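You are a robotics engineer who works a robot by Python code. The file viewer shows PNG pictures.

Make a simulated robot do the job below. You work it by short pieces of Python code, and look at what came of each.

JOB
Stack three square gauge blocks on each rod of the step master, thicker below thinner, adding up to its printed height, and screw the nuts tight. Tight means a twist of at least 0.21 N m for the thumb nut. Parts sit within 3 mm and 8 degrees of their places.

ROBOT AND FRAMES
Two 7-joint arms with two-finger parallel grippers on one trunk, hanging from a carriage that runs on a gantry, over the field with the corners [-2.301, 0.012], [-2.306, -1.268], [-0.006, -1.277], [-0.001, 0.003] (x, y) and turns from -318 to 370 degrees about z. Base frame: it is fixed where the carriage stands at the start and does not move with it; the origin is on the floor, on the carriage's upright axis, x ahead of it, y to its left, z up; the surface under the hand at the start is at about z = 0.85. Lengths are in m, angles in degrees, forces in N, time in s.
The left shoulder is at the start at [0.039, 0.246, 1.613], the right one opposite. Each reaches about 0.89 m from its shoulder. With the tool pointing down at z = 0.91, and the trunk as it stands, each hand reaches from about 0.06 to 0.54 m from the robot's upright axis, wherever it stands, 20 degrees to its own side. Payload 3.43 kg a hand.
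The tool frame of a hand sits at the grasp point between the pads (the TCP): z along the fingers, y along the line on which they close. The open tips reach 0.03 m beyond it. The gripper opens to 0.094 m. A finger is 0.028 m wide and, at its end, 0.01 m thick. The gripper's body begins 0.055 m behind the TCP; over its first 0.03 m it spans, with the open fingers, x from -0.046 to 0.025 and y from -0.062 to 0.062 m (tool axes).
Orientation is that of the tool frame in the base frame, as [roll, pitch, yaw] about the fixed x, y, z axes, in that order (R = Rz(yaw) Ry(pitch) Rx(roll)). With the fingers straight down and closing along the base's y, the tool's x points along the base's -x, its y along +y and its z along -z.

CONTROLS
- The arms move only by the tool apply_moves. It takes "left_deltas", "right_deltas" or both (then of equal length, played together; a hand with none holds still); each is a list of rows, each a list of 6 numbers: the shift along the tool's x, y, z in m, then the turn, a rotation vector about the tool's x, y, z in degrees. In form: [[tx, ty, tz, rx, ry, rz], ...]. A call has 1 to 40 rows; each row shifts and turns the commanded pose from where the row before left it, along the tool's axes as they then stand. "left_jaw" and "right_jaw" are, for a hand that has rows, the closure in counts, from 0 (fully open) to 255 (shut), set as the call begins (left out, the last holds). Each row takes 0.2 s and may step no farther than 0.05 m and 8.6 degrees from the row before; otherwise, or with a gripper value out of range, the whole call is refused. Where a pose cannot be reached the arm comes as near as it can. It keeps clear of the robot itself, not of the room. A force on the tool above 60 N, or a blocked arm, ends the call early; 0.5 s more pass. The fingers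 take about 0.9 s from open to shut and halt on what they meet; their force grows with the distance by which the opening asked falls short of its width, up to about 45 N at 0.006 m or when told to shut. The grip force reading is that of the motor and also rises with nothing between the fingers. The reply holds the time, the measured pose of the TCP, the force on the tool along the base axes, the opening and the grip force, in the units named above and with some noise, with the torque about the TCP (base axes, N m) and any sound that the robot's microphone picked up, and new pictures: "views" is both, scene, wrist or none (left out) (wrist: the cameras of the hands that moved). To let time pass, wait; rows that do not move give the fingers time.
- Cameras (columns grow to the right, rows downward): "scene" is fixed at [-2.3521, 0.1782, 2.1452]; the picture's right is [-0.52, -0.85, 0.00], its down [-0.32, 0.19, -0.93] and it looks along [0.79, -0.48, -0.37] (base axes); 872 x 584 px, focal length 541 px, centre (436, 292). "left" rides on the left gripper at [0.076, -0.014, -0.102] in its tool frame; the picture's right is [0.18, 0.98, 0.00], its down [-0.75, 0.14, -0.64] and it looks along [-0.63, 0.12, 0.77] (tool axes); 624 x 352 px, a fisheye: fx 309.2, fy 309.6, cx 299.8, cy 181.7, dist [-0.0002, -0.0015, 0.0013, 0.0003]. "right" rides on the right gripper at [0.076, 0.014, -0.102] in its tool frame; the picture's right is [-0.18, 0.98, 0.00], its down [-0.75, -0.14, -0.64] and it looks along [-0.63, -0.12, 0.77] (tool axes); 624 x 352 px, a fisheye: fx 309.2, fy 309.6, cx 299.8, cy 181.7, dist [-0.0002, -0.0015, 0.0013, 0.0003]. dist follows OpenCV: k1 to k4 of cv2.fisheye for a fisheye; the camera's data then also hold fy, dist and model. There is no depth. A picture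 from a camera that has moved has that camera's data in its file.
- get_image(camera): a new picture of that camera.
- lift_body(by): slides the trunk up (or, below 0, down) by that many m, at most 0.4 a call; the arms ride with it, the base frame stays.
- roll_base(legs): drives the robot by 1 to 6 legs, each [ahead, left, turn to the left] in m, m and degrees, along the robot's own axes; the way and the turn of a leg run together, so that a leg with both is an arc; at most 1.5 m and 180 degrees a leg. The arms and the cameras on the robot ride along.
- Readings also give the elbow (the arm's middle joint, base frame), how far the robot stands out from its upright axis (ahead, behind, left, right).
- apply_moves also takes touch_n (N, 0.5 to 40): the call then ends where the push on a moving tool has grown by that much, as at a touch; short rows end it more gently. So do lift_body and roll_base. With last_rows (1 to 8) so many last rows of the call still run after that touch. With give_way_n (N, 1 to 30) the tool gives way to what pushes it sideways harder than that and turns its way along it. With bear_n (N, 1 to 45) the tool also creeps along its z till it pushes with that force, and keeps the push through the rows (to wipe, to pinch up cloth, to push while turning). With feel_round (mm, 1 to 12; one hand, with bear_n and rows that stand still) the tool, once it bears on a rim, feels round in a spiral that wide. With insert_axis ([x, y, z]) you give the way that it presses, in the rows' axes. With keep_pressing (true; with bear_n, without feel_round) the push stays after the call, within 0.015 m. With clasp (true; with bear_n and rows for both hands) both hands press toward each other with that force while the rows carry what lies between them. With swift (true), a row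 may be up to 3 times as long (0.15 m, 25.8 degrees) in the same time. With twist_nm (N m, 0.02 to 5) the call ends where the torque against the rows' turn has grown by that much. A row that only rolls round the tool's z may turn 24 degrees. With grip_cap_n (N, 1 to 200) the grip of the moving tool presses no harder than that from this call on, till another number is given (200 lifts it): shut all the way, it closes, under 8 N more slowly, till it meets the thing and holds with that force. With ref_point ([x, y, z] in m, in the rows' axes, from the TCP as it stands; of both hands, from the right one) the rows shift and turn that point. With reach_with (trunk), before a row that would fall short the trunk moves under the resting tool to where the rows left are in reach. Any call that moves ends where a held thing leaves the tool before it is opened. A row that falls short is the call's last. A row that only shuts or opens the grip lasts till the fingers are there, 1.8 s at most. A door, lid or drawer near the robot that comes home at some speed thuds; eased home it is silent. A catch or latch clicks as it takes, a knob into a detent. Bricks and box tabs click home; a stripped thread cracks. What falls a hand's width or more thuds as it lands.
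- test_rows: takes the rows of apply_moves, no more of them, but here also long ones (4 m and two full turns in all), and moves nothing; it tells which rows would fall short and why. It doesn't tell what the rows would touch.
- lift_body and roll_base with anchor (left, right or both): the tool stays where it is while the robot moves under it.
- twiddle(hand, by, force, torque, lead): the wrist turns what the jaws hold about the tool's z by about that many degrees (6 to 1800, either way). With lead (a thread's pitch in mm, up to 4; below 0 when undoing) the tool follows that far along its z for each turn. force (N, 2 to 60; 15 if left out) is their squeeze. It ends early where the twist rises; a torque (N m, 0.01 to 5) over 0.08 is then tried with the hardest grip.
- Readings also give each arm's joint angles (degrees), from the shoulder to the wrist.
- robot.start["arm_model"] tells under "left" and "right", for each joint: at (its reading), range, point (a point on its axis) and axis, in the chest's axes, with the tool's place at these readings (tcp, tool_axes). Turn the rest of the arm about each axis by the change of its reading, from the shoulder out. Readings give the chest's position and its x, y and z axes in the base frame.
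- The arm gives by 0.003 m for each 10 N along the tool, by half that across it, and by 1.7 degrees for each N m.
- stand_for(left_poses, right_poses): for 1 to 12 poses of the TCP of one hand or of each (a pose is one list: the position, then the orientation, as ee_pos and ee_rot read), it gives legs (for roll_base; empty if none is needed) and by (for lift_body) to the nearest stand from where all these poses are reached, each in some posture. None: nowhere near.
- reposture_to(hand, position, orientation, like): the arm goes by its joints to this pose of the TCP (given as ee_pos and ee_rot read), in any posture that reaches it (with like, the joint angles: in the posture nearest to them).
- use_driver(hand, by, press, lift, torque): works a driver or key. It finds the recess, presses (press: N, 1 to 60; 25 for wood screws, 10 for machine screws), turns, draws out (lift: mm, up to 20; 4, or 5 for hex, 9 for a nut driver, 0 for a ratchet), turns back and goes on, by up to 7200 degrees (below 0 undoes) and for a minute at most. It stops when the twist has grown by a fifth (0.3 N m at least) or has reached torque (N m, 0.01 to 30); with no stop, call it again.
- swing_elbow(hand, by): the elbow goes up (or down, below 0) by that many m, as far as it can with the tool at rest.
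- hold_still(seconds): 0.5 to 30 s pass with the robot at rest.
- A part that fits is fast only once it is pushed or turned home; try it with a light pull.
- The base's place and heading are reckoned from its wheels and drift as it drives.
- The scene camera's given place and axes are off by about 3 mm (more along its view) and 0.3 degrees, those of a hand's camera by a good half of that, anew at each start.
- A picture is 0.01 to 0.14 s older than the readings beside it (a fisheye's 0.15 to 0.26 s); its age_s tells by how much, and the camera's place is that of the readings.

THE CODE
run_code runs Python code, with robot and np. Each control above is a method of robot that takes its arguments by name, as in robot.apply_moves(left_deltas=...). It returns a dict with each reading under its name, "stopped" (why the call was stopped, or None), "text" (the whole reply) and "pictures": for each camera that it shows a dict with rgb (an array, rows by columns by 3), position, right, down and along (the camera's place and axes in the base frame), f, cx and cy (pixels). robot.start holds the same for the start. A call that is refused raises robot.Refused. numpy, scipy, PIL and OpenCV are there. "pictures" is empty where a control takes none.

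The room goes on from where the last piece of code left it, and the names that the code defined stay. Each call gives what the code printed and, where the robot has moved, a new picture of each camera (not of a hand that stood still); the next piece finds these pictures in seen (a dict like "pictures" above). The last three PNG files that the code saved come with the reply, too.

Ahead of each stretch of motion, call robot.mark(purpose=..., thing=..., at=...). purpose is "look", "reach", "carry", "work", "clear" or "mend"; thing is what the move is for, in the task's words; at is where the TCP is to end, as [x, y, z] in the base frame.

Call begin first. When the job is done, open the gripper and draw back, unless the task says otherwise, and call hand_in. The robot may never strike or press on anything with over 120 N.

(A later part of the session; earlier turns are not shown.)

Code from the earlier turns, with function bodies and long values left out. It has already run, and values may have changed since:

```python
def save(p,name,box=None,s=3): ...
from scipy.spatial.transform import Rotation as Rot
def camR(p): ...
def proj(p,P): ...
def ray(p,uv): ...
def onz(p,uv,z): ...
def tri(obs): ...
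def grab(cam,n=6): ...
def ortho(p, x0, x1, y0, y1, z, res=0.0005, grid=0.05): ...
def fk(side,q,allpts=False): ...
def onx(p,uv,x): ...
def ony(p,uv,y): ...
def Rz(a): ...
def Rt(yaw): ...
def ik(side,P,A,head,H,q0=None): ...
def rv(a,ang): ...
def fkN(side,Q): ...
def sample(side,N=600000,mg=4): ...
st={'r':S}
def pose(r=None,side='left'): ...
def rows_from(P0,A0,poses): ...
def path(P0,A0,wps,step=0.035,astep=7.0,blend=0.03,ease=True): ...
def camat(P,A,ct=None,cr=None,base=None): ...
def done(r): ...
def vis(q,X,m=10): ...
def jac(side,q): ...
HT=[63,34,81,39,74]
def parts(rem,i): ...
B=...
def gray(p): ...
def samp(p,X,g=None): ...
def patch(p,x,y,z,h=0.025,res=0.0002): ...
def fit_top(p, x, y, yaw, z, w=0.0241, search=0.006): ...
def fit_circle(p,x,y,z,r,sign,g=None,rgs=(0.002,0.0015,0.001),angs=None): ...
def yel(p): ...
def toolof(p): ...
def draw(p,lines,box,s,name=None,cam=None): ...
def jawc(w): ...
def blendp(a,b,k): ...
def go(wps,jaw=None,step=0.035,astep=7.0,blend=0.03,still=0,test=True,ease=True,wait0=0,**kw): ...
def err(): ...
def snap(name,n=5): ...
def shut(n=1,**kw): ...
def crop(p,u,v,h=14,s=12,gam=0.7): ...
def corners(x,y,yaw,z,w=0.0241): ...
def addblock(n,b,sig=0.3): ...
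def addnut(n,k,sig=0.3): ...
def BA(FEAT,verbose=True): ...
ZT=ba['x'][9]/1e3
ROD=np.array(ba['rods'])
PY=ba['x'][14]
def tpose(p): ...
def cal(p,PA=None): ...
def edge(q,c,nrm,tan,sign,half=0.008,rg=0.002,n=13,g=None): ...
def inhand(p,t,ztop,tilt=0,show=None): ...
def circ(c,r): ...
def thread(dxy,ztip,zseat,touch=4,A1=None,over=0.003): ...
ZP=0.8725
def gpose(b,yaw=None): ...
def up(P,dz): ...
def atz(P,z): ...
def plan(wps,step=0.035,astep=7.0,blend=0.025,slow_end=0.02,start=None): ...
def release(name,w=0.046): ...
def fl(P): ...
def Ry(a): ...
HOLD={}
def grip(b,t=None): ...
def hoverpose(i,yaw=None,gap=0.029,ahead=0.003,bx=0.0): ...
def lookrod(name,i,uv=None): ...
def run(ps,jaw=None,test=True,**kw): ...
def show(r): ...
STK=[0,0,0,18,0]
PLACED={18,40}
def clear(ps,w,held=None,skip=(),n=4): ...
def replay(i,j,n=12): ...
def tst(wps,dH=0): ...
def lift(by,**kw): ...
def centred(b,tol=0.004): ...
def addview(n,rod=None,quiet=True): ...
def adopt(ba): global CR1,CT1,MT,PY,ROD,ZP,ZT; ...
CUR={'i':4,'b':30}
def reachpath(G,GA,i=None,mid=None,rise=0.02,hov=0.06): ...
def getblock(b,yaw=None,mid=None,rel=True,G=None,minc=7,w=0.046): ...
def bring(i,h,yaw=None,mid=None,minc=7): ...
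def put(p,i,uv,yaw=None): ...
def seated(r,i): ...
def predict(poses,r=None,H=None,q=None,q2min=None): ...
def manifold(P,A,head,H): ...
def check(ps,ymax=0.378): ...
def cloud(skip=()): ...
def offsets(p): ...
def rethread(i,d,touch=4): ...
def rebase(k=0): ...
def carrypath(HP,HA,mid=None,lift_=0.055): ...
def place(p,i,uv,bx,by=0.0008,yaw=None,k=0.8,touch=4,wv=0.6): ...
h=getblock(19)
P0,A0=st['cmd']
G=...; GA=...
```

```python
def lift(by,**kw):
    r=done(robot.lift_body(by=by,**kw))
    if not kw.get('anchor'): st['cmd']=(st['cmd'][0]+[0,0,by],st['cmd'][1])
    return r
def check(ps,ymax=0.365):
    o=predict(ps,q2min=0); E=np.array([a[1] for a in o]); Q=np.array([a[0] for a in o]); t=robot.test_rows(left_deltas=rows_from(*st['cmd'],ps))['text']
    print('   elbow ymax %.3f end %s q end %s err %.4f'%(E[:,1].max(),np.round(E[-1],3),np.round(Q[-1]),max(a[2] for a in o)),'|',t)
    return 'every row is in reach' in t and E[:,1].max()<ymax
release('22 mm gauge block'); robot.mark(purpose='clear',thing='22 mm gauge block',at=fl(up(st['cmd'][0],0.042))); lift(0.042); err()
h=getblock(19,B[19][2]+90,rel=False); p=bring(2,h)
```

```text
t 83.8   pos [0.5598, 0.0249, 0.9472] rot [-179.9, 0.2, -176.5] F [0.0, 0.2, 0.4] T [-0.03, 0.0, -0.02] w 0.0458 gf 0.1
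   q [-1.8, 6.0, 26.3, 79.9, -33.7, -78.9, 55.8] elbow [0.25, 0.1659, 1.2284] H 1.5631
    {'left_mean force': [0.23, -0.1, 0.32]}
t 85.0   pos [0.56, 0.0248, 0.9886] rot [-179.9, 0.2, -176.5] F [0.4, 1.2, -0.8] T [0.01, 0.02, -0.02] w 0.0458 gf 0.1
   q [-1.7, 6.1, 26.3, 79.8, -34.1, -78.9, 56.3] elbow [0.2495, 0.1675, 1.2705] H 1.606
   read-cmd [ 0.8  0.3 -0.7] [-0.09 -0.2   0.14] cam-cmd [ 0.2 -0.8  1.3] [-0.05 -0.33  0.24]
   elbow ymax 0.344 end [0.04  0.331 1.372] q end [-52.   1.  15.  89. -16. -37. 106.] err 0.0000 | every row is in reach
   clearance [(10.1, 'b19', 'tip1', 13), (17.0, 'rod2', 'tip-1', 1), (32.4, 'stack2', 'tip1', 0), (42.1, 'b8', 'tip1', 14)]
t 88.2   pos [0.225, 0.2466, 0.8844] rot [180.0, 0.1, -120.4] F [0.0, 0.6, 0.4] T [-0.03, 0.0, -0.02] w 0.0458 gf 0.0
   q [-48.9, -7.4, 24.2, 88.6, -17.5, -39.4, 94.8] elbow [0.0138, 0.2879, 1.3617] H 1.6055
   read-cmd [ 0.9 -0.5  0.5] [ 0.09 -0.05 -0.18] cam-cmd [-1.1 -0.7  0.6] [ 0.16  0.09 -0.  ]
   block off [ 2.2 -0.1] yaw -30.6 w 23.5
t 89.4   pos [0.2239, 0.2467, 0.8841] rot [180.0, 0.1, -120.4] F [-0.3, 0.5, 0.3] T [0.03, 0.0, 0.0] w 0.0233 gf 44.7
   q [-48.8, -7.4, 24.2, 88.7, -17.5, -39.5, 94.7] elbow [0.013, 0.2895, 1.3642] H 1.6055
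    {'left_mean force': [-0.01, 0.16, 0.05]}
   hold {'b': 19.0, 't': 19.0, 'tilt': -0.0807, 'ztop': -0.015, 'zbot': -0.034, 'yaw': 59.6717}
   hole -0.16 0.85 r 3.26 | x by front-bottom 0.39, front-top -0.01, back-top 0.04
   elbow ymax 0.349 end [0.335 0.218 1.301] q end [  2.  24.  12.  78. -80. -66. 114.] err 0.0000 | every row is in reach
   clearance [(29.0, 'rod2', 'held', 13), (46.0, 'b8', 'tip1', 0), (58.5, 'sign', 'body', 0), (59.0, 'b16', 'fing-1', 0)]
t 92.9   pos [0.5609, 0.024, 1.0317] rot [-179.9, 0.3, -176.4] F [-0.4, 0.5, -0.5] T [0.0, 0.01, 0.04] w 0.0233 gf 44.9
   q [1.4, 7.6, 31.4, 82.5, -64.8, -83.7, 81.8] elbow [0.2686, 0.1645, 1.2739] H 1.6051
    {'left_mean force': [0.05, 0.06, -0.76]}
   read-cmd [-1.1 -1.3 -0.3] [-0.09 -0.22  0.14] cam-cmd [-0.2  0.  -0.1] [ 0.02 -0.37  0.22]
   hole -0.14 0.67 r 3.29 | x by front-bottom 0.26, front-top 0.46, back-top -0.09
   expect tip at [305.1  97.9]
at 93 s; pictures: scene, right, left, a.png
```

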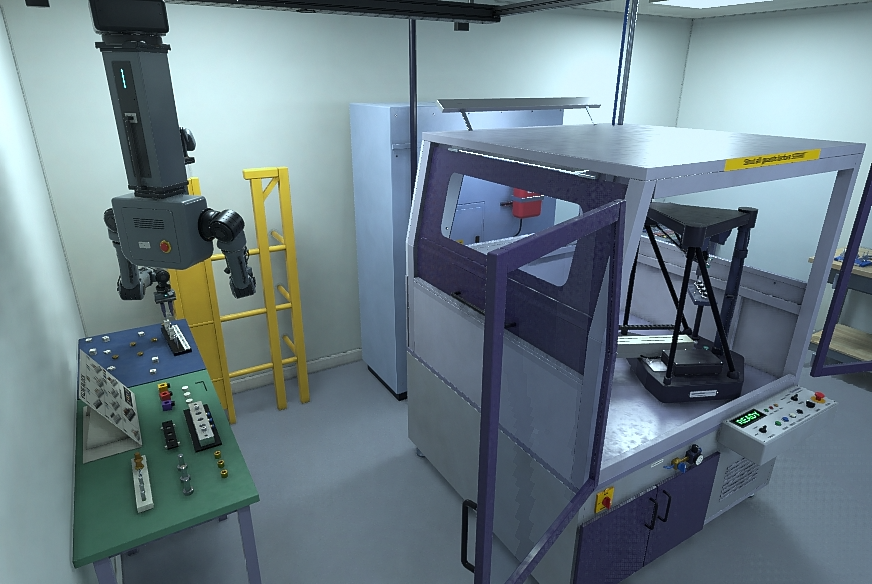

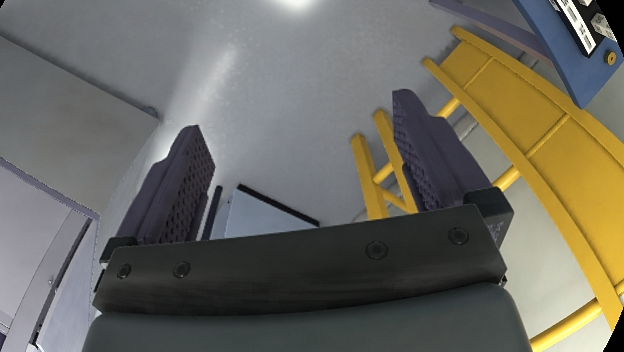

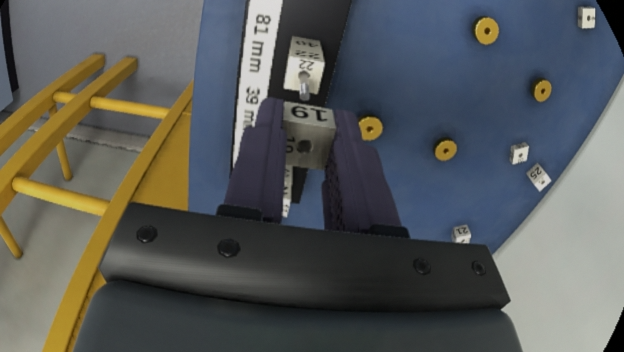

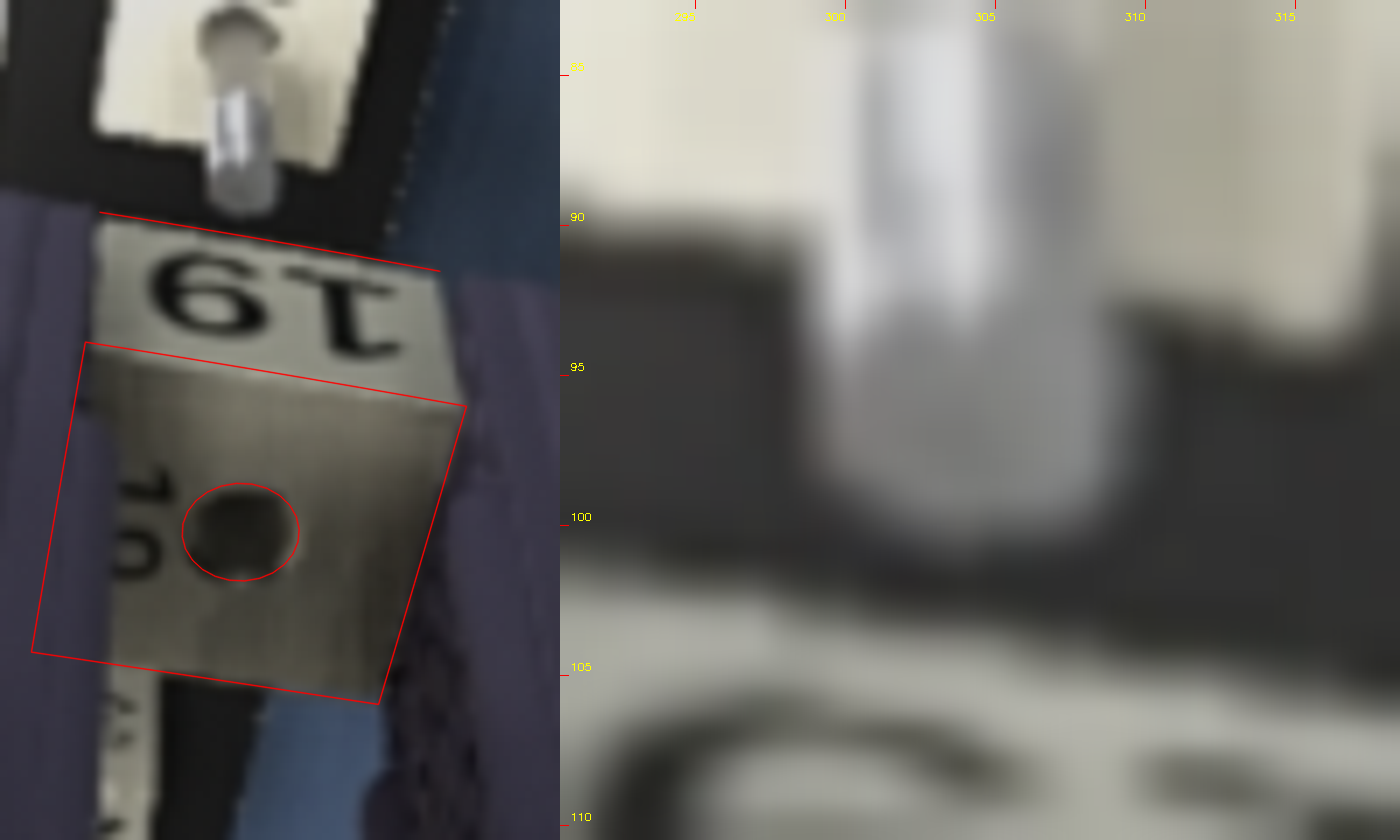

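```python
put(p,2,(304.3,96.6)); err()
h=getblock(16); p=bring(1,h)
```

```text
rod seen at [0.5587 0.0252 0.969 ] diff [-0.7 -0.7  0. ]
   turn needed [ 0.03  0.3  -0.18]
   shift seen [-2.93 -0.18] reckoned [-2.87 -0.14]
t 97.3 STOP stopped in row 13 (left hand): the force on the tool changed by as much as was asked; the comma pos [0.5585, 0.0245, 0.9676] rot [179.9, 0.2, -176.8] F [1.2, 0.0, 0.5] T [0.01, 0.01, 0.01] w 0.0233 gf 45.0
   q [-1.0, 16.1, 16.3, 72.2, -48.0, -68.9, 77.8] elbow [0.2921, 0.1998, 1.2813] H 1.605
   height over seat -0.8 mm, over tip contact -35.4 mm
   read-cmd [-0.6 -0.6  0. ] [ 0.11 -0.11 -0.11] cam-cmd [-0.1 -1.   0.7] [ 0.22 -0.38 -0.18]
   elbow ymax 0.375 end [0.129 0.352 1.346] q end [-43.  17.  -8.  91.  -9. -46.  60.] err 0.0000 | every row is in reach
Traceback (most recent call last):
  File "code52", line 3, in <module>
    h=getblock(16); p=bring(1,h)
  File "code39", line 17, in getblock
    assert check(ps) and clear(ps,w)>minc
           ^^^^^^^^^^^^^^^^^^^^^^^^^^^^^^
AssertionError
at 97 s; pictures: scene, left
```

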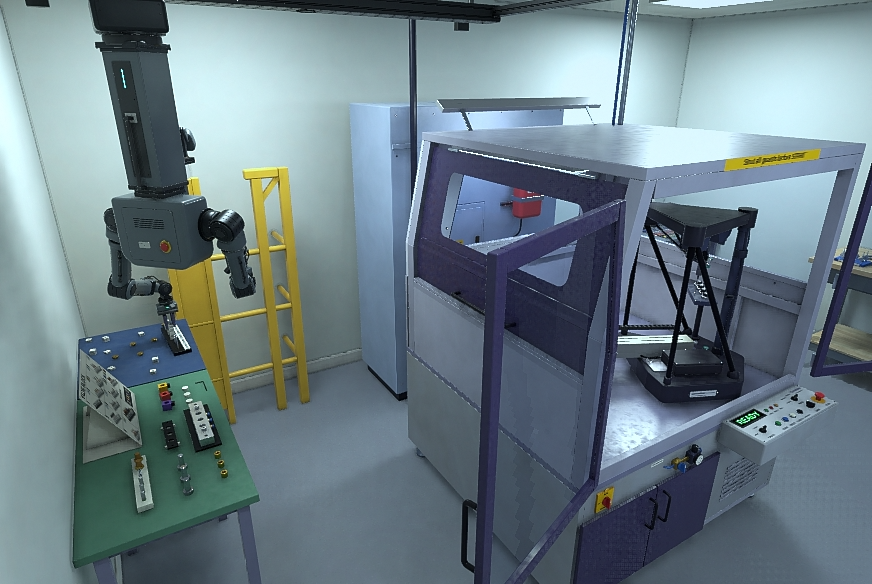

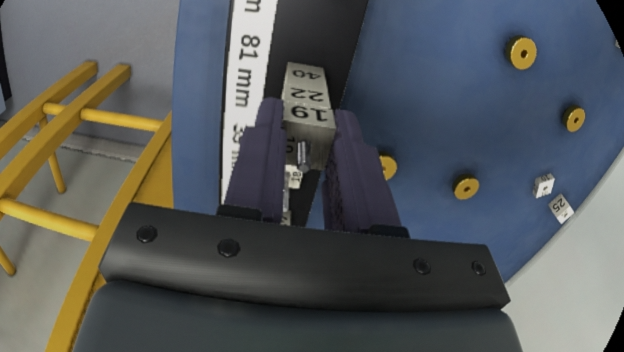

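```python
G,GA=gpose(16)
for mid,GG in(([(np.array([0.40,0.15,0.94]),Rt(0))],(G,GA)),([(np.array([0.42,0.21,0.95]),Rt(0)),(np.array([0.30,0.19,0.93]),GA)],(G,GA)),(None,gpose(16,B[16][2]+90))):
    ps=reachpath(*GG,mid=mid,hov=0.04)
    for m in(-7,0):
        o=predict(ps,q2min=m); print(m,[round(float(a[1][1]),3) for a in o][3:],np.round(o[-1][0]),round(max(a[2] for a in o),3))
    clear(ps,0.046)
```

```text
-7 [0.207, 0.243, 0.276, 0.301, 0.319, 0.335, 0.35, 0.361, 0.357, 0.351, 0.348] [-43.  15.  -6.  91.  -9. -46.  58.] 0.0
0 [0.207, 0.243, 0.276, 0.301, 0.319, 0.335, 0.35, 0.361, 0.357, 0.351, 0.348] [-43.  15.  -6.  91.  -9. -46.  58.] 0.0
   clearance [(10.1, 'b16', 'tip1', 12), (10.1, 'stack2', 'tip1', 0), (16.9, 'rod2', 'tip-1', 1), (28.7, 'b24', 'tip-1', 9)]
-7 [0.202, 0.233, 0.265, 0.29, 0.31, 0.324, 0.335, 0.345, 0.351, 0.347, 0.338, 0.332, 0.33] [-44.   9.  -1.  91.  -9. -47.  49.] 0.0
0 [0.202, 0.233, 0.265, 0.29, 0.31, 0.324, 0.335, 0.345, 0.351, 0.347, 0.338, 0.332, 0.33] [-44.   9.  -1.  91.  -9. -47.  49.] 0.0
   clearance [(10.1, 'b16', 'tip1', 14), (10.1, 'stack2', 'tip1', 0), (17.2, 'rod2', 'tip-1', 1), (38.2, 'b24', 'tip-1', 10)]
-7 [0.189, 0.204, 0.221, 0.238, 0.253, 0.265, 0.274, 0.277, 0.277, 0.278, 0.274, 0.271, 0.269] [-43.  -6.  13.  91.  -7. -48. 117.] 0.0
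0 [0.189, 0.204, 0.223, 0.242, 0.258, 0.273, 0.285, 0.295, 0.303, 0.309, 0.305, 0.301, 0.299] [-44.   0.   7.  91.  -8. -48. 127.] 0.0
   clearance [(10.1, 'stack2', 'tip1', 0), (10.2, 'b16', 'tip1', 14), (17.0, 'rod2', 'tip-1', 1), (40.1, 'b24', 'tip-1', 11)]
at 97 s; pictures: none, as the robot has not moved
```

```python
def getblock(b,yaw=None,mid=None,rel=True,G=None,minc=7,w=0.046,hov=0.06):
    G,GA=G or gpose(b,yaw); ps=reachpath(G,GA,mid=mid,hov=hov)
    assert check(ps) and clear(ps,w)>minc
    if rel: release('%d mm gauge block'%CUR['b'],w)
    robot.mark(purpose='reach',thing='%d mm gauge block'%b,at=fl(G))
    run(ps); err(); centred(b,0.005)
    p=grip(b); p['gone']=set(PLACED)|{b}; return inhand(p,b,HOLD['ztop'],HOLD['tilt'])
h=getblock(16,mid=[(np.array([0.42,0.195,0.95]),Rt(0)),(np.array([0.30,0.18,0.93]),GA)],hov=0.04); p=bring(1,h)
```

```text
elbow ymax 0.352 end [0.098 0.334 1.342] q end [-44.  10.  -2.  91.  -9. -46.  51.] err 0.0000 | every row is in reach
   clearance [(10.1, 'b16', 'tip1', 13), (10.1, 'stack2', 'tip1', 0), (16.9, 'rod2', 'tip-1', 1), (33.7, 'b24', 'tip-1', 9)]
t 98.0   pos [0.5585, 0.0245, 0.9675] rot [179.9, 0.2, -176.8] F [-0.2, -0.5, 0.3] T [0.01, 0.0, 0.02] w 0.0464 gf 0.0
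   q [-1.0, 16.1, 16.3, 72.2, -48.0, -68.8, 77.8] elbow [0.2921, 0.1998, 1.2813] H 1.6051
    {'left_mean force': [-0.2, -0.09, 0.48]}
t 101.4   pos [0.2526, 0.1505, 0.8836] rot [179.7, 0.1, 170.6] F [1.1, -0.1, -1.0] T [-0.02, 0.0, -0.01] w 0.0464 gf 0.0
   q [-43.7, 9.8, -1.7, 90.9, -8.2, -46.4, 49.9] elbow [0.0975, 0.3337, 1.341] H 1.6051
   read-cmd [-0.7  0.9  0.7] [ 0.28 -0.15 -0.  ] cam-cmd [-0.2  0.7 -0.9] [ 0.16 -0.35 -0.04]
   block off [1.5 0.5] yaw -9.7 w 23.7
t 102.6   pos [0.2526, 0.1504, 0.8836] rot [179.7, 0.2, 170.6] F [-1.3, 0.3, 0.5] T [-0.02, -0.02, 0.0] w 0.0229 gf 45.1
   q [-43.7, 9.8, -1.7, 90.9, -8.2, -46.4, 49.9] elbow [0.0975, 0.3337, 1.341] H 1.6051
    {'left_mean force': [0.05, 0.01, -0.03]}
   hold {'b': 16.0, 't': 16.0, 'tilt': -0.2679, 'ztop': -0.017, 'zbot': -0.033, 'yaw': -9.4166}
   hole 0.50 -0.19 r 3.44 | x by front-bottom 0.50, front-top 1.00, back-top 0.25
   elbow ymax 0.349 end [0.202 0.192 1.268] q end [-11.   4.  22.  89. -36. -78.  63.] err 0.0000 | every row is in reach
   clearance [(29.0, 'rod1', 'held', 10), (29.4, 'rod0', 'tip-1', 7), (38.1, 'stack2', 'held', 10), (47.2, 'rod2', 'held', 10)]
t 105.5   pos [0.4947, 0.0208, 0.9838] rot [-180.0, 0.5, -176.5] F [-0.8, 0.8, -0.8] T [-0.01, 0.01, 0.0] w 0.0229 gf 44.5
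   q [-10.8, 3.3, 21.5, 89.1, -33.9, -77.8, 61.4] elbow [0.2012, 0.1908, 1.2682] H 1.6051
    {'left_mean force': [-0.02, -0.55, -0.12]}
   read-cmd [ 0.5 -0.4 -0.2] [ 0.01 -0.23  0.04] cam-cmd [-0.5 -1.2  0.1] [ 0.11 -0.2  -0.04]
   hole 0.49 0.03 r 3.20 | x by front-bottom 0.44, front-top 0.94, back-top 0.14
   expect tip at [305.5  97.6]
at 106 s; pictures: scene, left, a.png
```

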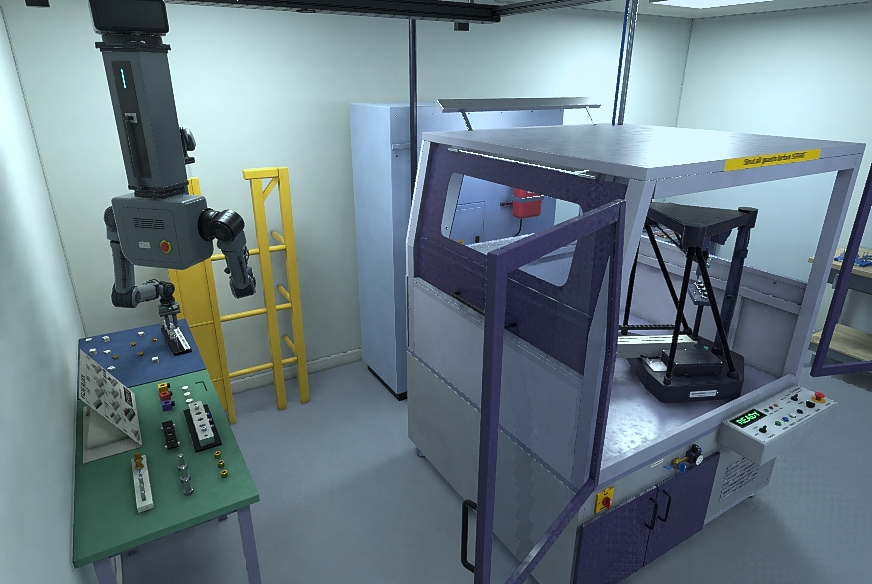

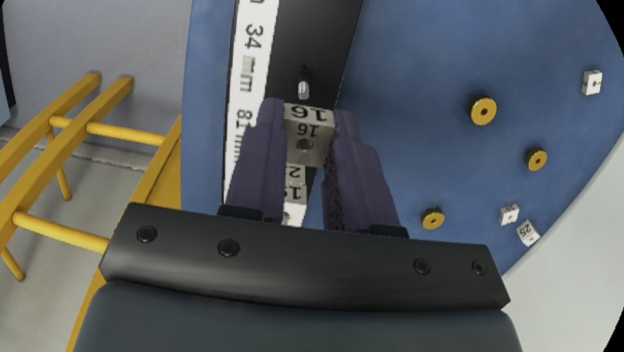

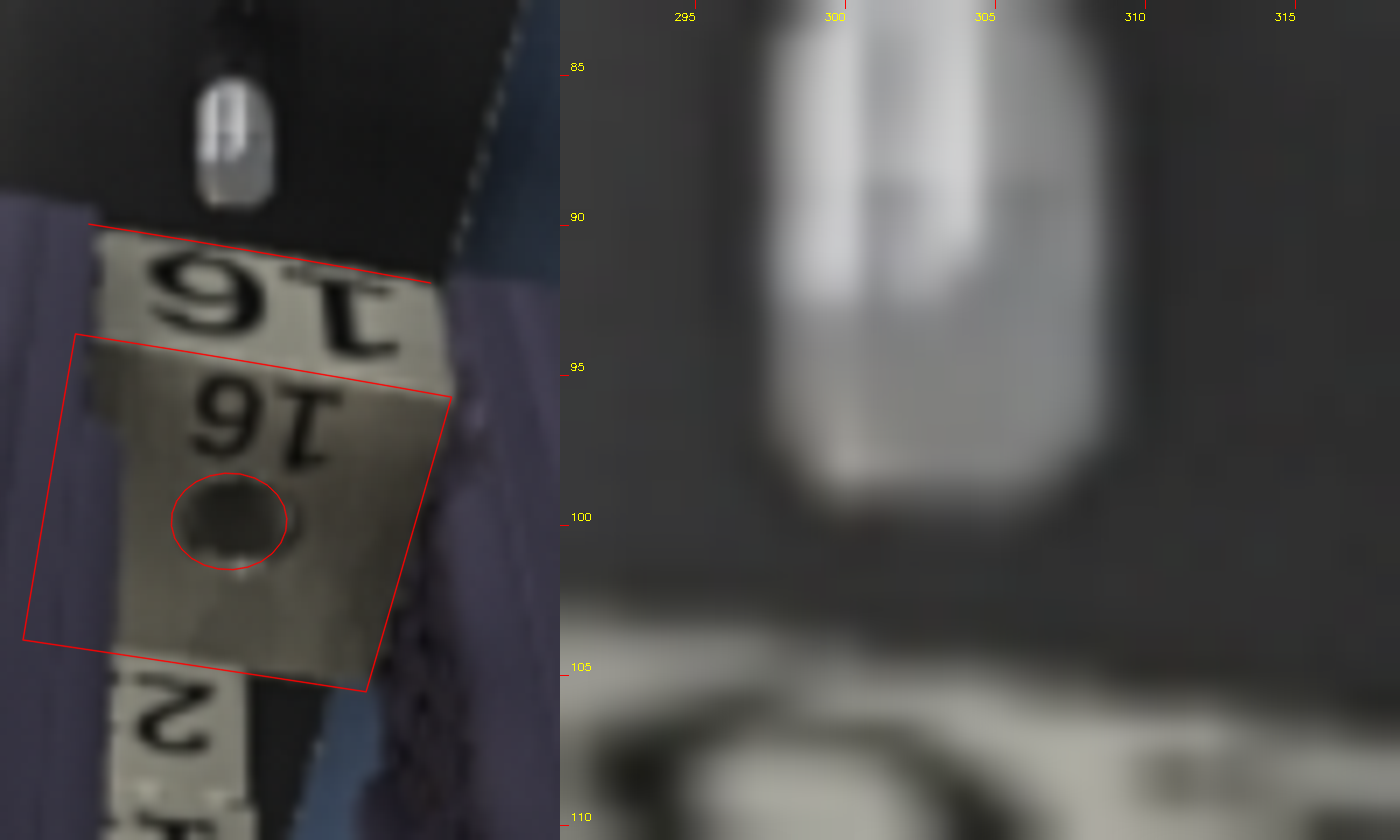

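```python
put(p,1,(303.0,95.2)); err()
h=getblock(10); p=bring(1,h)
```

```text
rod seen at [0.4906 0.02   0.922 ] diff [-1.1 -1.8  0. ]
   turn needed [-0.06  0.22 -0.  ]
   shift seen [-4.21 -1.19] reckoned [-3.08 -0.22]
t 110.4 STOP stopped in row 14 (left hand): the force on the tool changed by as much as was asked; the comma pos [0.491, 0.0208, 0.9048] rot [-180.0, 0.5, -176.5] F [0.6, 0.1, 0.2] T [0.0, 0.0, 0.0] w 0.0229 gf 44.8
   q [-7.8, 10.0, 10.6, 71.6, -24.7, -63.1, 61.8] elbow [0.2386, 0.2002, 1.2723] H 1.6054
   height over seat -0.6 mm, over tip contact -50.2 mm
   read-cmd [0.5 0.4 0. ] [ 0.01 -0.23  0.04] cam-cmd [-0.3 -0.9  1.3] [ 0.07 -0.23 -0.05]
   elbow ymax 0.259 end [0.354 0.253 1.321] q end [  2.  29.  49.  26. -26. -47.  45.] err 0.0000 | every row is in reach
   clearance [(8.6, 'plate', 'tip1', 0), (9.6, 'stack1', 'tip1', 0), (10.2, 'b10', 'tip1', 12), (16.0, 'rod1', 'tip-1', 2)]
t 111.4   pos [0.4909, 0.0208, 0.9048] rot [-180.0, 0.5, -176.5] F [0.1, 0.0, 1.1] T [0.02, -0.01, 0.01] w 0.046 gf 0.0
   q [-7.8, 10.0, 10.6, 71.6, -24.7, -63.1, 61.8] elbow [0.2386, 0.2002, 1.2723] H 1.6054
    {'left_mean force': [0.04, 0.3, 0.13]}
t 114.8   pos [0.5977, 0.3275, 0.8836] rot [-179.8, 0.1, -146.7] F [-0.2, 0.1, 0.0] T [0.01, 0.0, 0.0] w 0.046 gf 0.0
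   q [1.7, 28.6, 49.4, 27.0, -25.4, -47.5, 44.6] elbow [0.352, 0.254, 1.3236] H 1.6056
   read-cmd [-0.3  0.4  1.7] [-0.11 -0.19  0.13] cam-cmd [-0.6  0.   1.4] [ 0.1  -0.24  0.18]
   block off [-1.   0.4] yaw 33.3 w 24.2
t 115.8   pos [0.5977, 0.3273, 0.8834] rot [-179.8, 0.1, -146.7] F [-0.6, 0.4, 0.4] T [-0.02, 0.02, 0.02] w 0.0228 gf 45.1
   q [1.8, 28.6, 49.3, 26.8, -25.4, -47.4, 44.5] elbow [0.352, 0.254, 1.3236] H 1.6056
    {'left_mean force': [-0.1, 0.23, 0.31]}
   hold {'b': 10.0, 't': 10.0, 'tilt': -0.1717, 'ztop': -0.0228, 'zbot': -0.0328, 'yaw': 33.327}
   hole 0.05 1.05 r 3.13 | x by front-bottom 1.00, front-top 0.30, back-top 0.65
   elbow ymax 0.258 end [0.203 0.192 1.269] q end [-11.   4.  22.  89. -37. -78.  64.] err 0.0000 | every row is in reach
   clearance [(23.7, 'b25', 'fing1', 0), (24.3, 'stack2', 'tip-1', 9), (29.0, 'rod1', 'held', 10), (34.9, 'rod2', 'fing-1', 9)]
t 118.9   pos [0.4928, 0.0218, 0.9837] rot [-179.9, 0.4, -176.5] F [0.6, -0.8, -0.5] T [-0.02, 0.05, 0.02] w 0.0228 gf 44.8
   q [-10.8, 3.8, 21.5, 88.9, -36.1, -77.4, 63.7] elbow [0.1993, 0.1938, 1.2688] H 1.6052
    {'left_mean force': [0.17, -0.18, -0.27]}
   read-cmd [-0.9  0.6 -0.1] [-0.09 -0.23  0.04] cam-cmd [-0.8  1.3 -0.9] [-0.02 -0.27  0.  ]
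   hole 0.33 0.51 r 3.15 | x by front-bottom 0.88, front-top -0.22, back-top 0.13
   expect tip at [302.2  99.6]
at 119 s; pictures: scene, a.png
```

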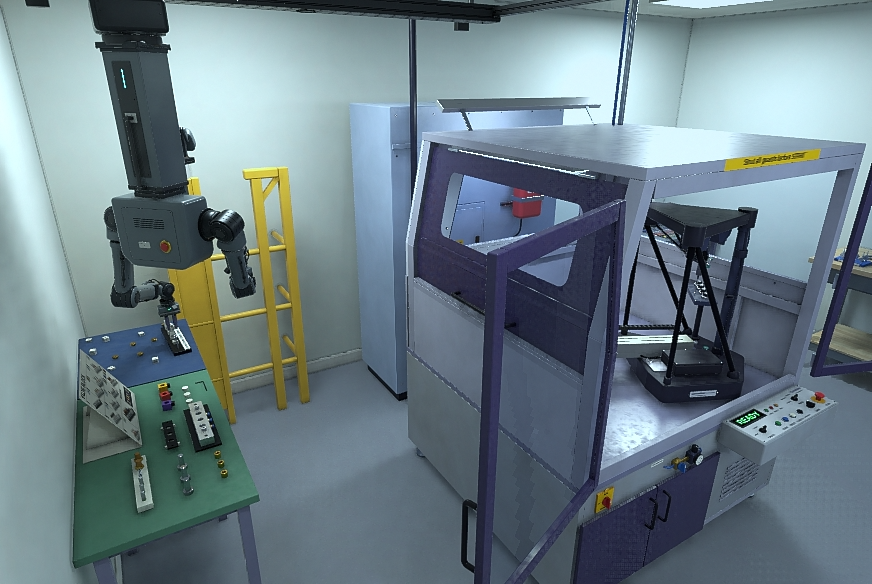

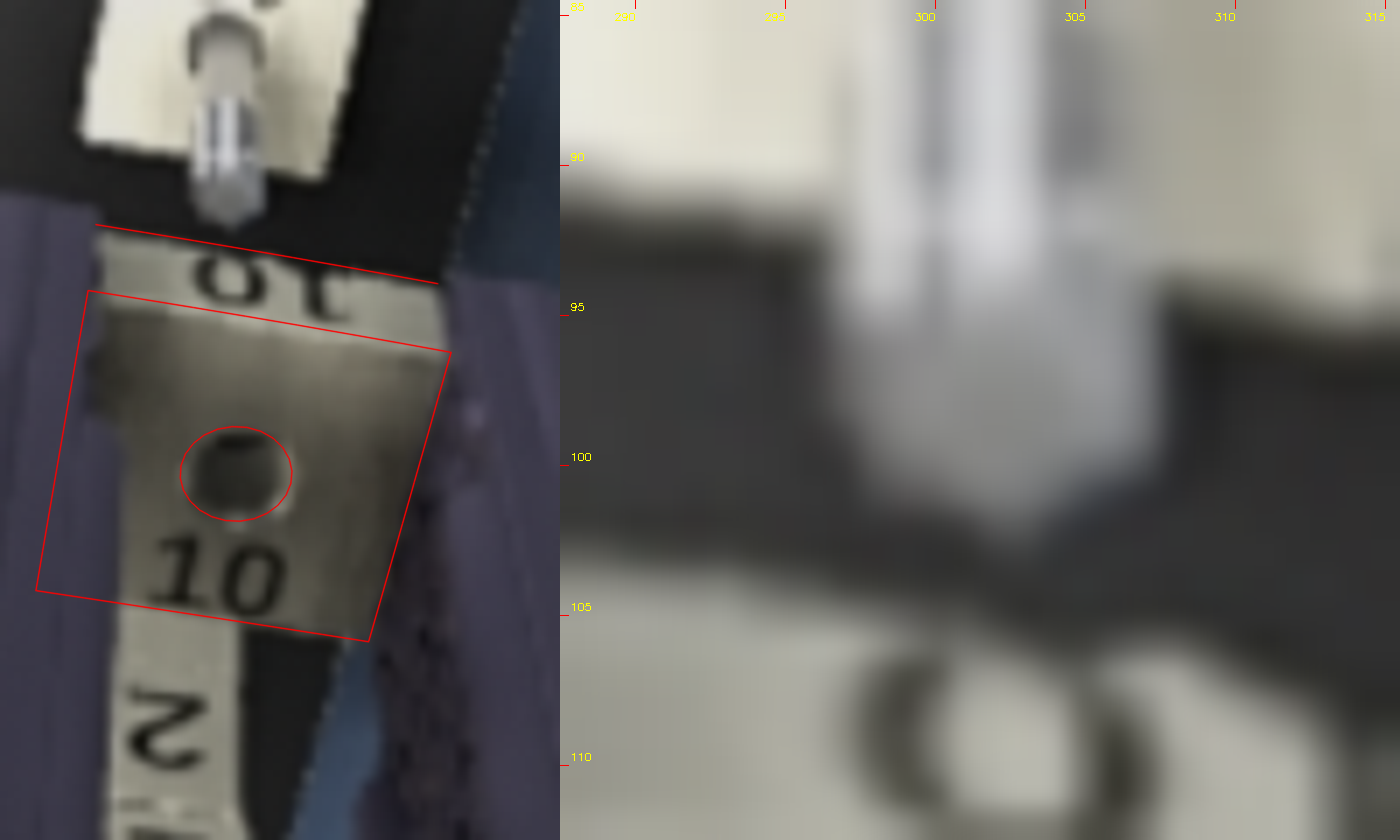

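```python
def put(p,i,uv,yaw=None,bx=None,wv=0.6):
    h=HOLD['h']; bx=h['fb']-0.00015 if bx is None else bx
    r=place(p,i,uv,bx,0.0008,yaw,wv=wv); seated(r,i); err()
put(p,1,(302.1,97.4))
h=getblock(8,B[8][2]+90); p=bring(1,h)
```

```text
rod seen at [0.4904 0.0214 0.922 ] diff [-1.3 -0.4  0. ]
   turn needed [ 0.05  0.25 -0.02]
   shift seen [-3.32 -1.5 ] reckoned [-2.87 -0.13]
t 123.2 STOP stopped in row 13 (left hand): the force on the tool changed by as much as was asked; the comma pos [0.4906, 0.0195, 0.9199] rot [-179.9, 0.4, -176.5] F [-0.5, -0.3, 1.2] T [-0.03, 0.0, -0.01] w 0.0228 gf 45.1
   q [-8.8, 9.9, 11.8, 75.2, -28.3, -65.5, 64.6] elbow [0.2345, 0.2032, 1.2742] H 1.6056
   height over seat -1.3 mm, over tip contact -34.9 mm
   read-cmd [ 0.  -0.7  0. ] [-0.09 -0.23  0.06] cam-cmd [-0.3 -0.1 -0.1] [-0.1  -0.27  0.  ]
   elbow ymax 0.354 end [0.041 0.343 1.38 ] q end [-53.   2.  24.  82. -24. -30. 124.] err 0.0000 | every row is in reach
   clearance [(9.4, 'stack1', 'tip1', 0), (10.2, 'b8', 'tip1', 14), (16.7, 'rod1', 'tip-1', 1), (23.8, 'rod2', 'body', 0)]
t 124.0   pos [0.4906, 0.0194, 0.9199] rot [-179.9, 0.4, -176.5] F [-0.4, -0.1, 0.2] T [0.02, -0.03, 0.04] w 0.0457 gf 0.1
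   q [-8.8, 9.9, 11.8, 75.2, -28.3, -65.5, 64.6] elbow [0.2345, 0.2032, 1.2742] H 1.6056
    {'left_mean force': [0.01, -0.14, -0.16]}
t 128.0   pos [0.2192, 0.3286, 0.8832] rot [-180.0, -0.1, -100.0] F [0.7, 0.3, 0.5] T [-0.02, 0.02, 0.01] w 0.0457 gf 0.0
   q [-47.1, -8.9, 39.7, 81.4, -28.0, -34.9, 107.7] elbow [0.0196, 0.2861, 1.3569] H 1.6057
   read-cmd [-1.2  1.   1.5] [-0.1   0.02 -0.23] cam-cmd [0.6 0.7 0.6] [ 0.11  0.07 -0.24]
   block off [1.4 0.4] yaw -9.6 w 24.1
t 128.8   pos [0.2191, 0.3285, 0.8831] rot [-180.0, -0.1, -100.0] F [0.4, -0.6, -0.6] T [-0.01, 0.0, 0.0] w 0.0228 gf 45.0
   q [-47.1, -9.0, 39.7, 81.4, -28.0, -34.9, 107.7] elbow [0.0196, 0.2861, 1.3569] H 1.6057
    {'left_mean force': [0.23, -0.17, 0.16]}
   hold {'b': 8.0, 't': 8.0, 'tilt': -0.002, 'ztop': -0.0244, 'zbot': -0.0324, 'yaw': 79.9968}
   hole -0.63 0.85 r 3.41 | x by front-bottom -0.18, front-top -0.73, back-top -0.43
   elbow ymax 0.364 end [0.29  0.247 1.294] q end [ -8.  23.   5.  84. -63. -63. 107.] err 0.0000 | every row is in reach
   clearance [(29.0, 'rod1', 'held', 14), (37.6, 'stack2', 'held', 14), (38.4, 'rod0', 'tip-1', 12), (42.3, 'sign', 'body', 0)]
t 132.5   pos [0.495, 0.0206, 0.9839] rot [179.8, 0.1, -176.3] F [0.3, -0.3, 0.5] T [-0.01, 0.01, -0.01] w 0.0228 gf 44.9
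   q [-9.1, 12.5, 15.9, 85.2, -54.9, -72.5, 88.3] elbow [0.2414, 0.215, 1.2757] H 1.6059
    {'left_mean force': [0.08, -0.16, -0.3]}
   read-cmd [ 0.1 -0.6  0.5] [ 0.21 -0.09  0.24] cam-cmd [ 0.9 -1.2  1.3] [ 0.18 -0.13  0.36]
   hole -0.55 0.21 r 3.31 | x by front-bottom -0.30, front-top 0.05, back-top -0.70
   expect tip at [305.8  96.1]
at 133 s; pictures: scene, a.png
```

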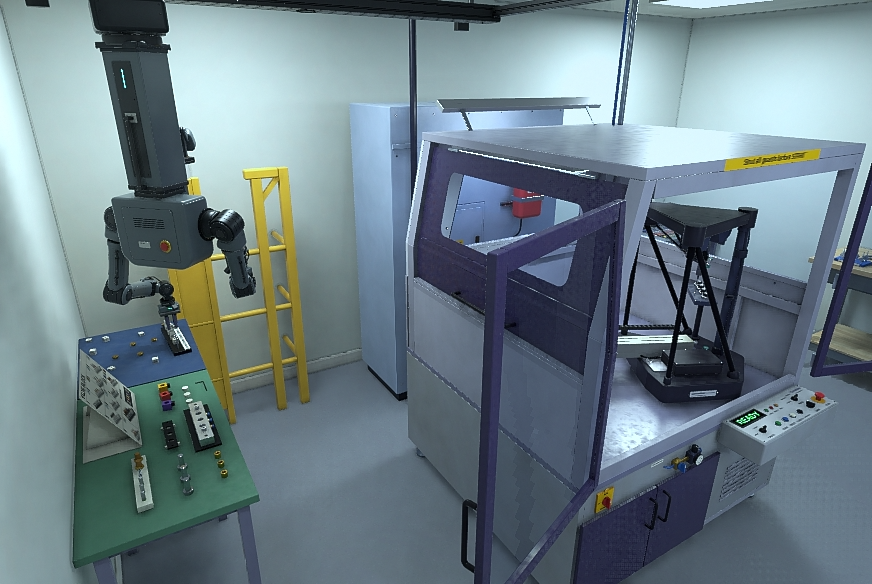

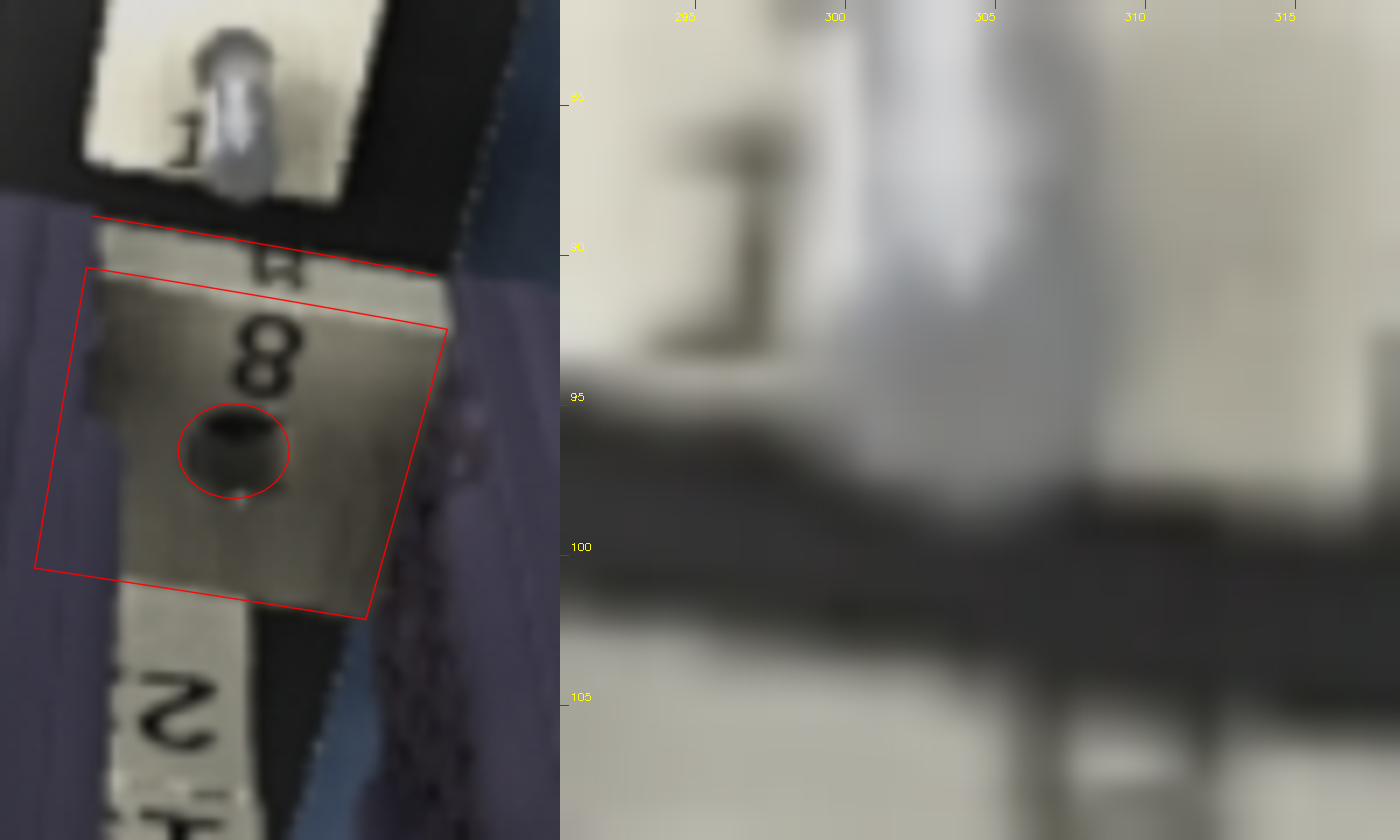

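```python
put(p,1,(304.2,94.3),wv=0.7)
def tgrasp(b,yaw,tilt,htip):
    A=Rz(yaw)@Ry(tilt)@Rt(0); zc=(htip+b/1e3)/2; C=np.array([B[b][0],B[b][1],ZT+zc])-Rz(yaw)@[0,0.0008,0]
    return C+A[:,2]*((zc-htip)/np.cos(np.radians(tilt))-0.03),A
for tl in(-12,-16):
    G,GA=tgrasp(25,B[25][2]+90,tl,0.010); ps=reachpath(G,GA); print(tl,G); check(ps); clear(ps,0.046)
```

```text
rod seen at [0.4908 0.0207 0.922 ] diff [-0.9 -1.2  0. ]
   turn needed [-0.19  0.11 -0.3 ]
   shift seen [-4.18 -0.54] reckoned [-2.79 -0.27]
t 136.6 STOP stopped in row 13 (left hand): the force on the tool changed by as much as was asked; the comma pos [0.4916, 0.0208, 0.9306] rot [180.0, 0.1, -176.9] F [-0.7, -1.3, 0.6] T [0.01, -0.01, 0.04] w 0.0228 gf 45.3
   q [-7.9, 17.3, 5.3, 75.1, -40.9, -62.4, 83.0] elbow [0.2672, 0.2295, 1.2832] H 1.6059
   height over seat -0.2 mm, over tip contact -23.8 mm
   read-cmd [0.5 0.  0. ] [ 0.01 -0.1  -0.12] cam-cmd [ 0.7 -0.5 -1. ] [ 0.21 -0.17 -0.05]
-12 [0.61628102 0.38343018 0.88925002]
   elbow ymax 0.293 end [0.369 0.264 1.335] q end [  2.  34.  36.  22. -18. -40.  88.] err 0.0000 | every row is in reach
   clearance [(9.9, 'stack1', 'tip1', 0), (10.1, 'b25', 'tip1', 13), (15.7, 'rod1', 'tip-1', 1), (18.3, 'stack2', 'tip-1', 2)]
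-16 [0.61581328 0.38203093 0.88874344]
   elbow ymax 0.297 end [0.354 0.265 1.327] q end [ -1.  32.  31.  28. -16. -41.  93.] err 0.0000 | every row is in reach
   clearance [(9.9, 'stack1', 'tip1', 0), (10.1, 'b25', 'tip1', 13), (15.6, 'rod1', 'tip-1', 1), (18.2, 'stack2', 'tip-1', 2)]
at 137 s; pictures: scene, left
```

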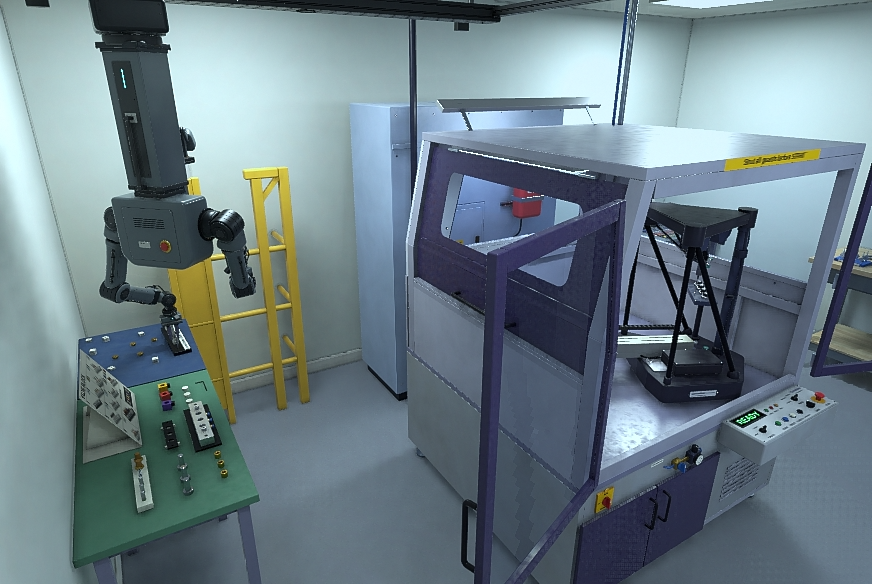

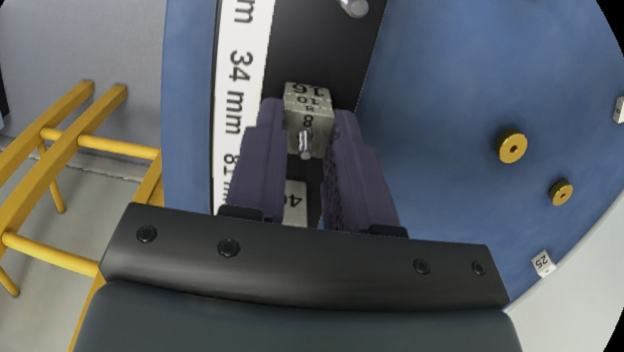

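```python
def inhand(p,t,ztop,tilt=0,show=None):
    A=Ry(tilt)@Rt(0); q=cal(p,(np.zeros(3),A)); x0=HOLD.get('bx0',0); g=q['rgb'][...,0].astype(float)
    fb=edge(q,[x0-0.01205,0.0008,ztop-t/1e3],[1,0,0],[0,1,0],1,g=g,rg=0.003); x0=x0+fb[2]
    hx,hy,hr=fit_circle(q,x0,0.0008,ztop,0.0035,1,rgs=(0.0012,0.001,0.001))
    tb=edge(q,[x0+0.01205,hy,ztop],[1,0,0],[0,1,0],0,half=0.006,g=g,rg=0.0015); ft=edge(q,[x0-0.01205,hy,ztop],[1,0,0],[0,1,0],0,rg=0.001,g=g)
    print('   hole %.2f %.2f r %.2f | x by front-bottom %.2f, front-top %.2f, back-top %.2f'%(hx*1e3,hy*1e3,hr*1e3,x0*1e3,(x0+ft[2])*1e3,(x0+tb[2])*1e3))
    return dict(hx=hx,hy=hy,fb=x0,ft=x0+ft[2],tb=x0+tb[2],q=q)
def centred(b,tol=0.004,G=None):
    p=snap('a%d'%b,3); P,A=tpose(p); f=fit_top(cal(p),*B[b],ZT+b/1e3); d=np.array([f['x']-B[b][0],f['y']-B[b][1]]); print('   block off',np.round(d*1e3,1),'yaw',round(f['yaw'],1),'w',round(f['w']*1e3,1))
    assert np.linalg.norm(d)<tol
def getblock(b,yaw=None,mid=None,rel=True,G=None,minc=7,w=0.046,hov=0.06,ps=None):
    G,GA=G or gpose(b,yaw); ps=ps or reachpath(G,GA,mid=mid,hov=hov)
    assert check(ps) and clear(ps,w)>minc
    if rel: release('%d mm gauge block'%CUR['b'],w)
    robot.mark(purpose='reach',thing='%d mm gauge block'%b,at=fl(G))
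    run(ps); err(); centred(b,0.005)
    p=grip(b); p['gone']=set(PLACED)|{b}; HOLD['bx0']=(Rz(-HOLD['yaw'])@(np.r_[B[b][:2],0]-G))[0]; return inhand(p,b,HOLD['ztop'],HOLD['tilt'])
def bring(i,h,yaw=None,mid=None,minc=7,gap=0.029,lift_=0.055):
    b=HOLD['b']; HP,HA=hoverpose(i,yaw,gap=gap,bx=h['fb']); ps=carrypath(HP,HA,mid,lift_)
    assert check(ps) and clear(ps,0.024,HOLD,skip=(b,))>minc
    robot.mark(purpose='carry',thing='%d mm gauge block to the %d mm rod'%(b,HT[i]),at=fl(atz(HP,ZP+STK[i]/1e3-HOLD['zbot'])))
    run(ps); err(); p=lookrod('r%d'%b,i); p['gone']=set(PLACED)|{b}; return p
h=getblock(25,G=tgrasp(25,B[25][2]+90,-15,0.010)); p=bring(0,h,gap=0.021)
```

```text
elbow ymax 0.296 end [0.357 0.265 1.328] q end [ -1.  32.  32.  27. -17. -41.  92.] err 0.0000 | every row is in reach
   clearance [(9.9, 'stack1', 'tip1', 0), (10.1, 'b25', 'tip1', 13), (15.6, 'rod1', 'tip-1', 1), (18.2, 'stack2', 'tip-1', 2)]
t 137.3   pos [0.491, 0.0209, 0.9296] rot [180.0, 0.1, -176.9] F [0.2, 0.6, -0.4] T [0.02, 0.0, -0.01] w 0.0458 gf 0.0
   q [-8.1, 17.3, 5.2, 75.2, -40.9, -62.4, 83.0] elbow [0.2622, 0.2286, 1.2836] H 1.6059
    {'left_mean force': [0.61, 0.01, -0.25]}
t 140.8   pos [0.6158, 0.3829, 0.8872] rot [-179.7, 15.1, -108.6] F [-0.1, 0.1, -0.3] T [-0.03, -0.02, -0.01] w 0.0458 gf 0.0
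   q [0.1, 32.5, 32.1, 25.3, -16.0, -40.2, 91.6] elbow [0.3583, 0.2613, 1.3324] H 1.6057
   read-cmd [-0.1  0.5 -1.7] [ 0.   -0.31 -0.19] cam-cmd [ 0.2 -0.5 -1.4] [ 0.08 -0.06 -0.05]
   block off [-0.3 -1.7] yaw -17.9 w 24.2
t 141.9   pos [0.6162, 0.3828, 0.8872] rot [-179.7, 15.1, -108.6] F [-0.1, -0.3, 0.3] T [-0.01, -0.04, 0.04] w 0.0232 gf 45.2
   q [0.1, 32.5, 32.1, 25.3, -16.0, -40.1, 91.5] elbow [0.3593, 0.2655, 1.3317] H 1.6057
    {'left_mean force': [-0.03, 0.01, -0.08]}
   hold {'b': 25.0, 't': 25.0, 'tilt': -15.0986, 'ztop': -0.0131, 'zbot': -0.0381, 'yaw': 71.3824}
   hole 4.79 0.15 r 3.43 | x by front-bottom 5.30, front-top 5.90, back-top 4.80
   elbow ymax 0.343 end [0.249 0.327 1.323] q end [-25.  30. -15. 107. -13. -70.  89.] err 0.0000 | every row is in reach
   clearance [(18.4, 'rod0', 'held', 12), (34.7, 'wall', 'body', 0), (63.4, 'rod1', 'held', 11), (65.8, 'nutB', 'held', 4)]
t 145.4   pos [0.4203, 0.0164, 1.0092] rot [180.0, 15.4, -176.3] F [0.6, -0.5, -0.8] T [0.01, 0.02, 0.01] w 0.0232 gf 45.2
   q [-24.6, 30.3, -16.2, 107.1, -11.0, -69.7, 88.8] elbow [0.2491, 0.3273, 1.3219] H 1.6055
    {'left_mean force': [0.01, -0.06, -1.15]}
   read-cmd [-1.5 -0.4 -0.9] [ 0.02 -0.3   0.24] cam-cmd [-2.  -0.3 -1.6] [ 0.24 -0.37  0.29]
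   hole 4.69 0.48 r 3.43 | x by front-bottom 5.30, front-top 5.20, back-top 4.80
   expect tip at [307.5  87.5]
at 145 s; pictures: scene, left, a.png
```

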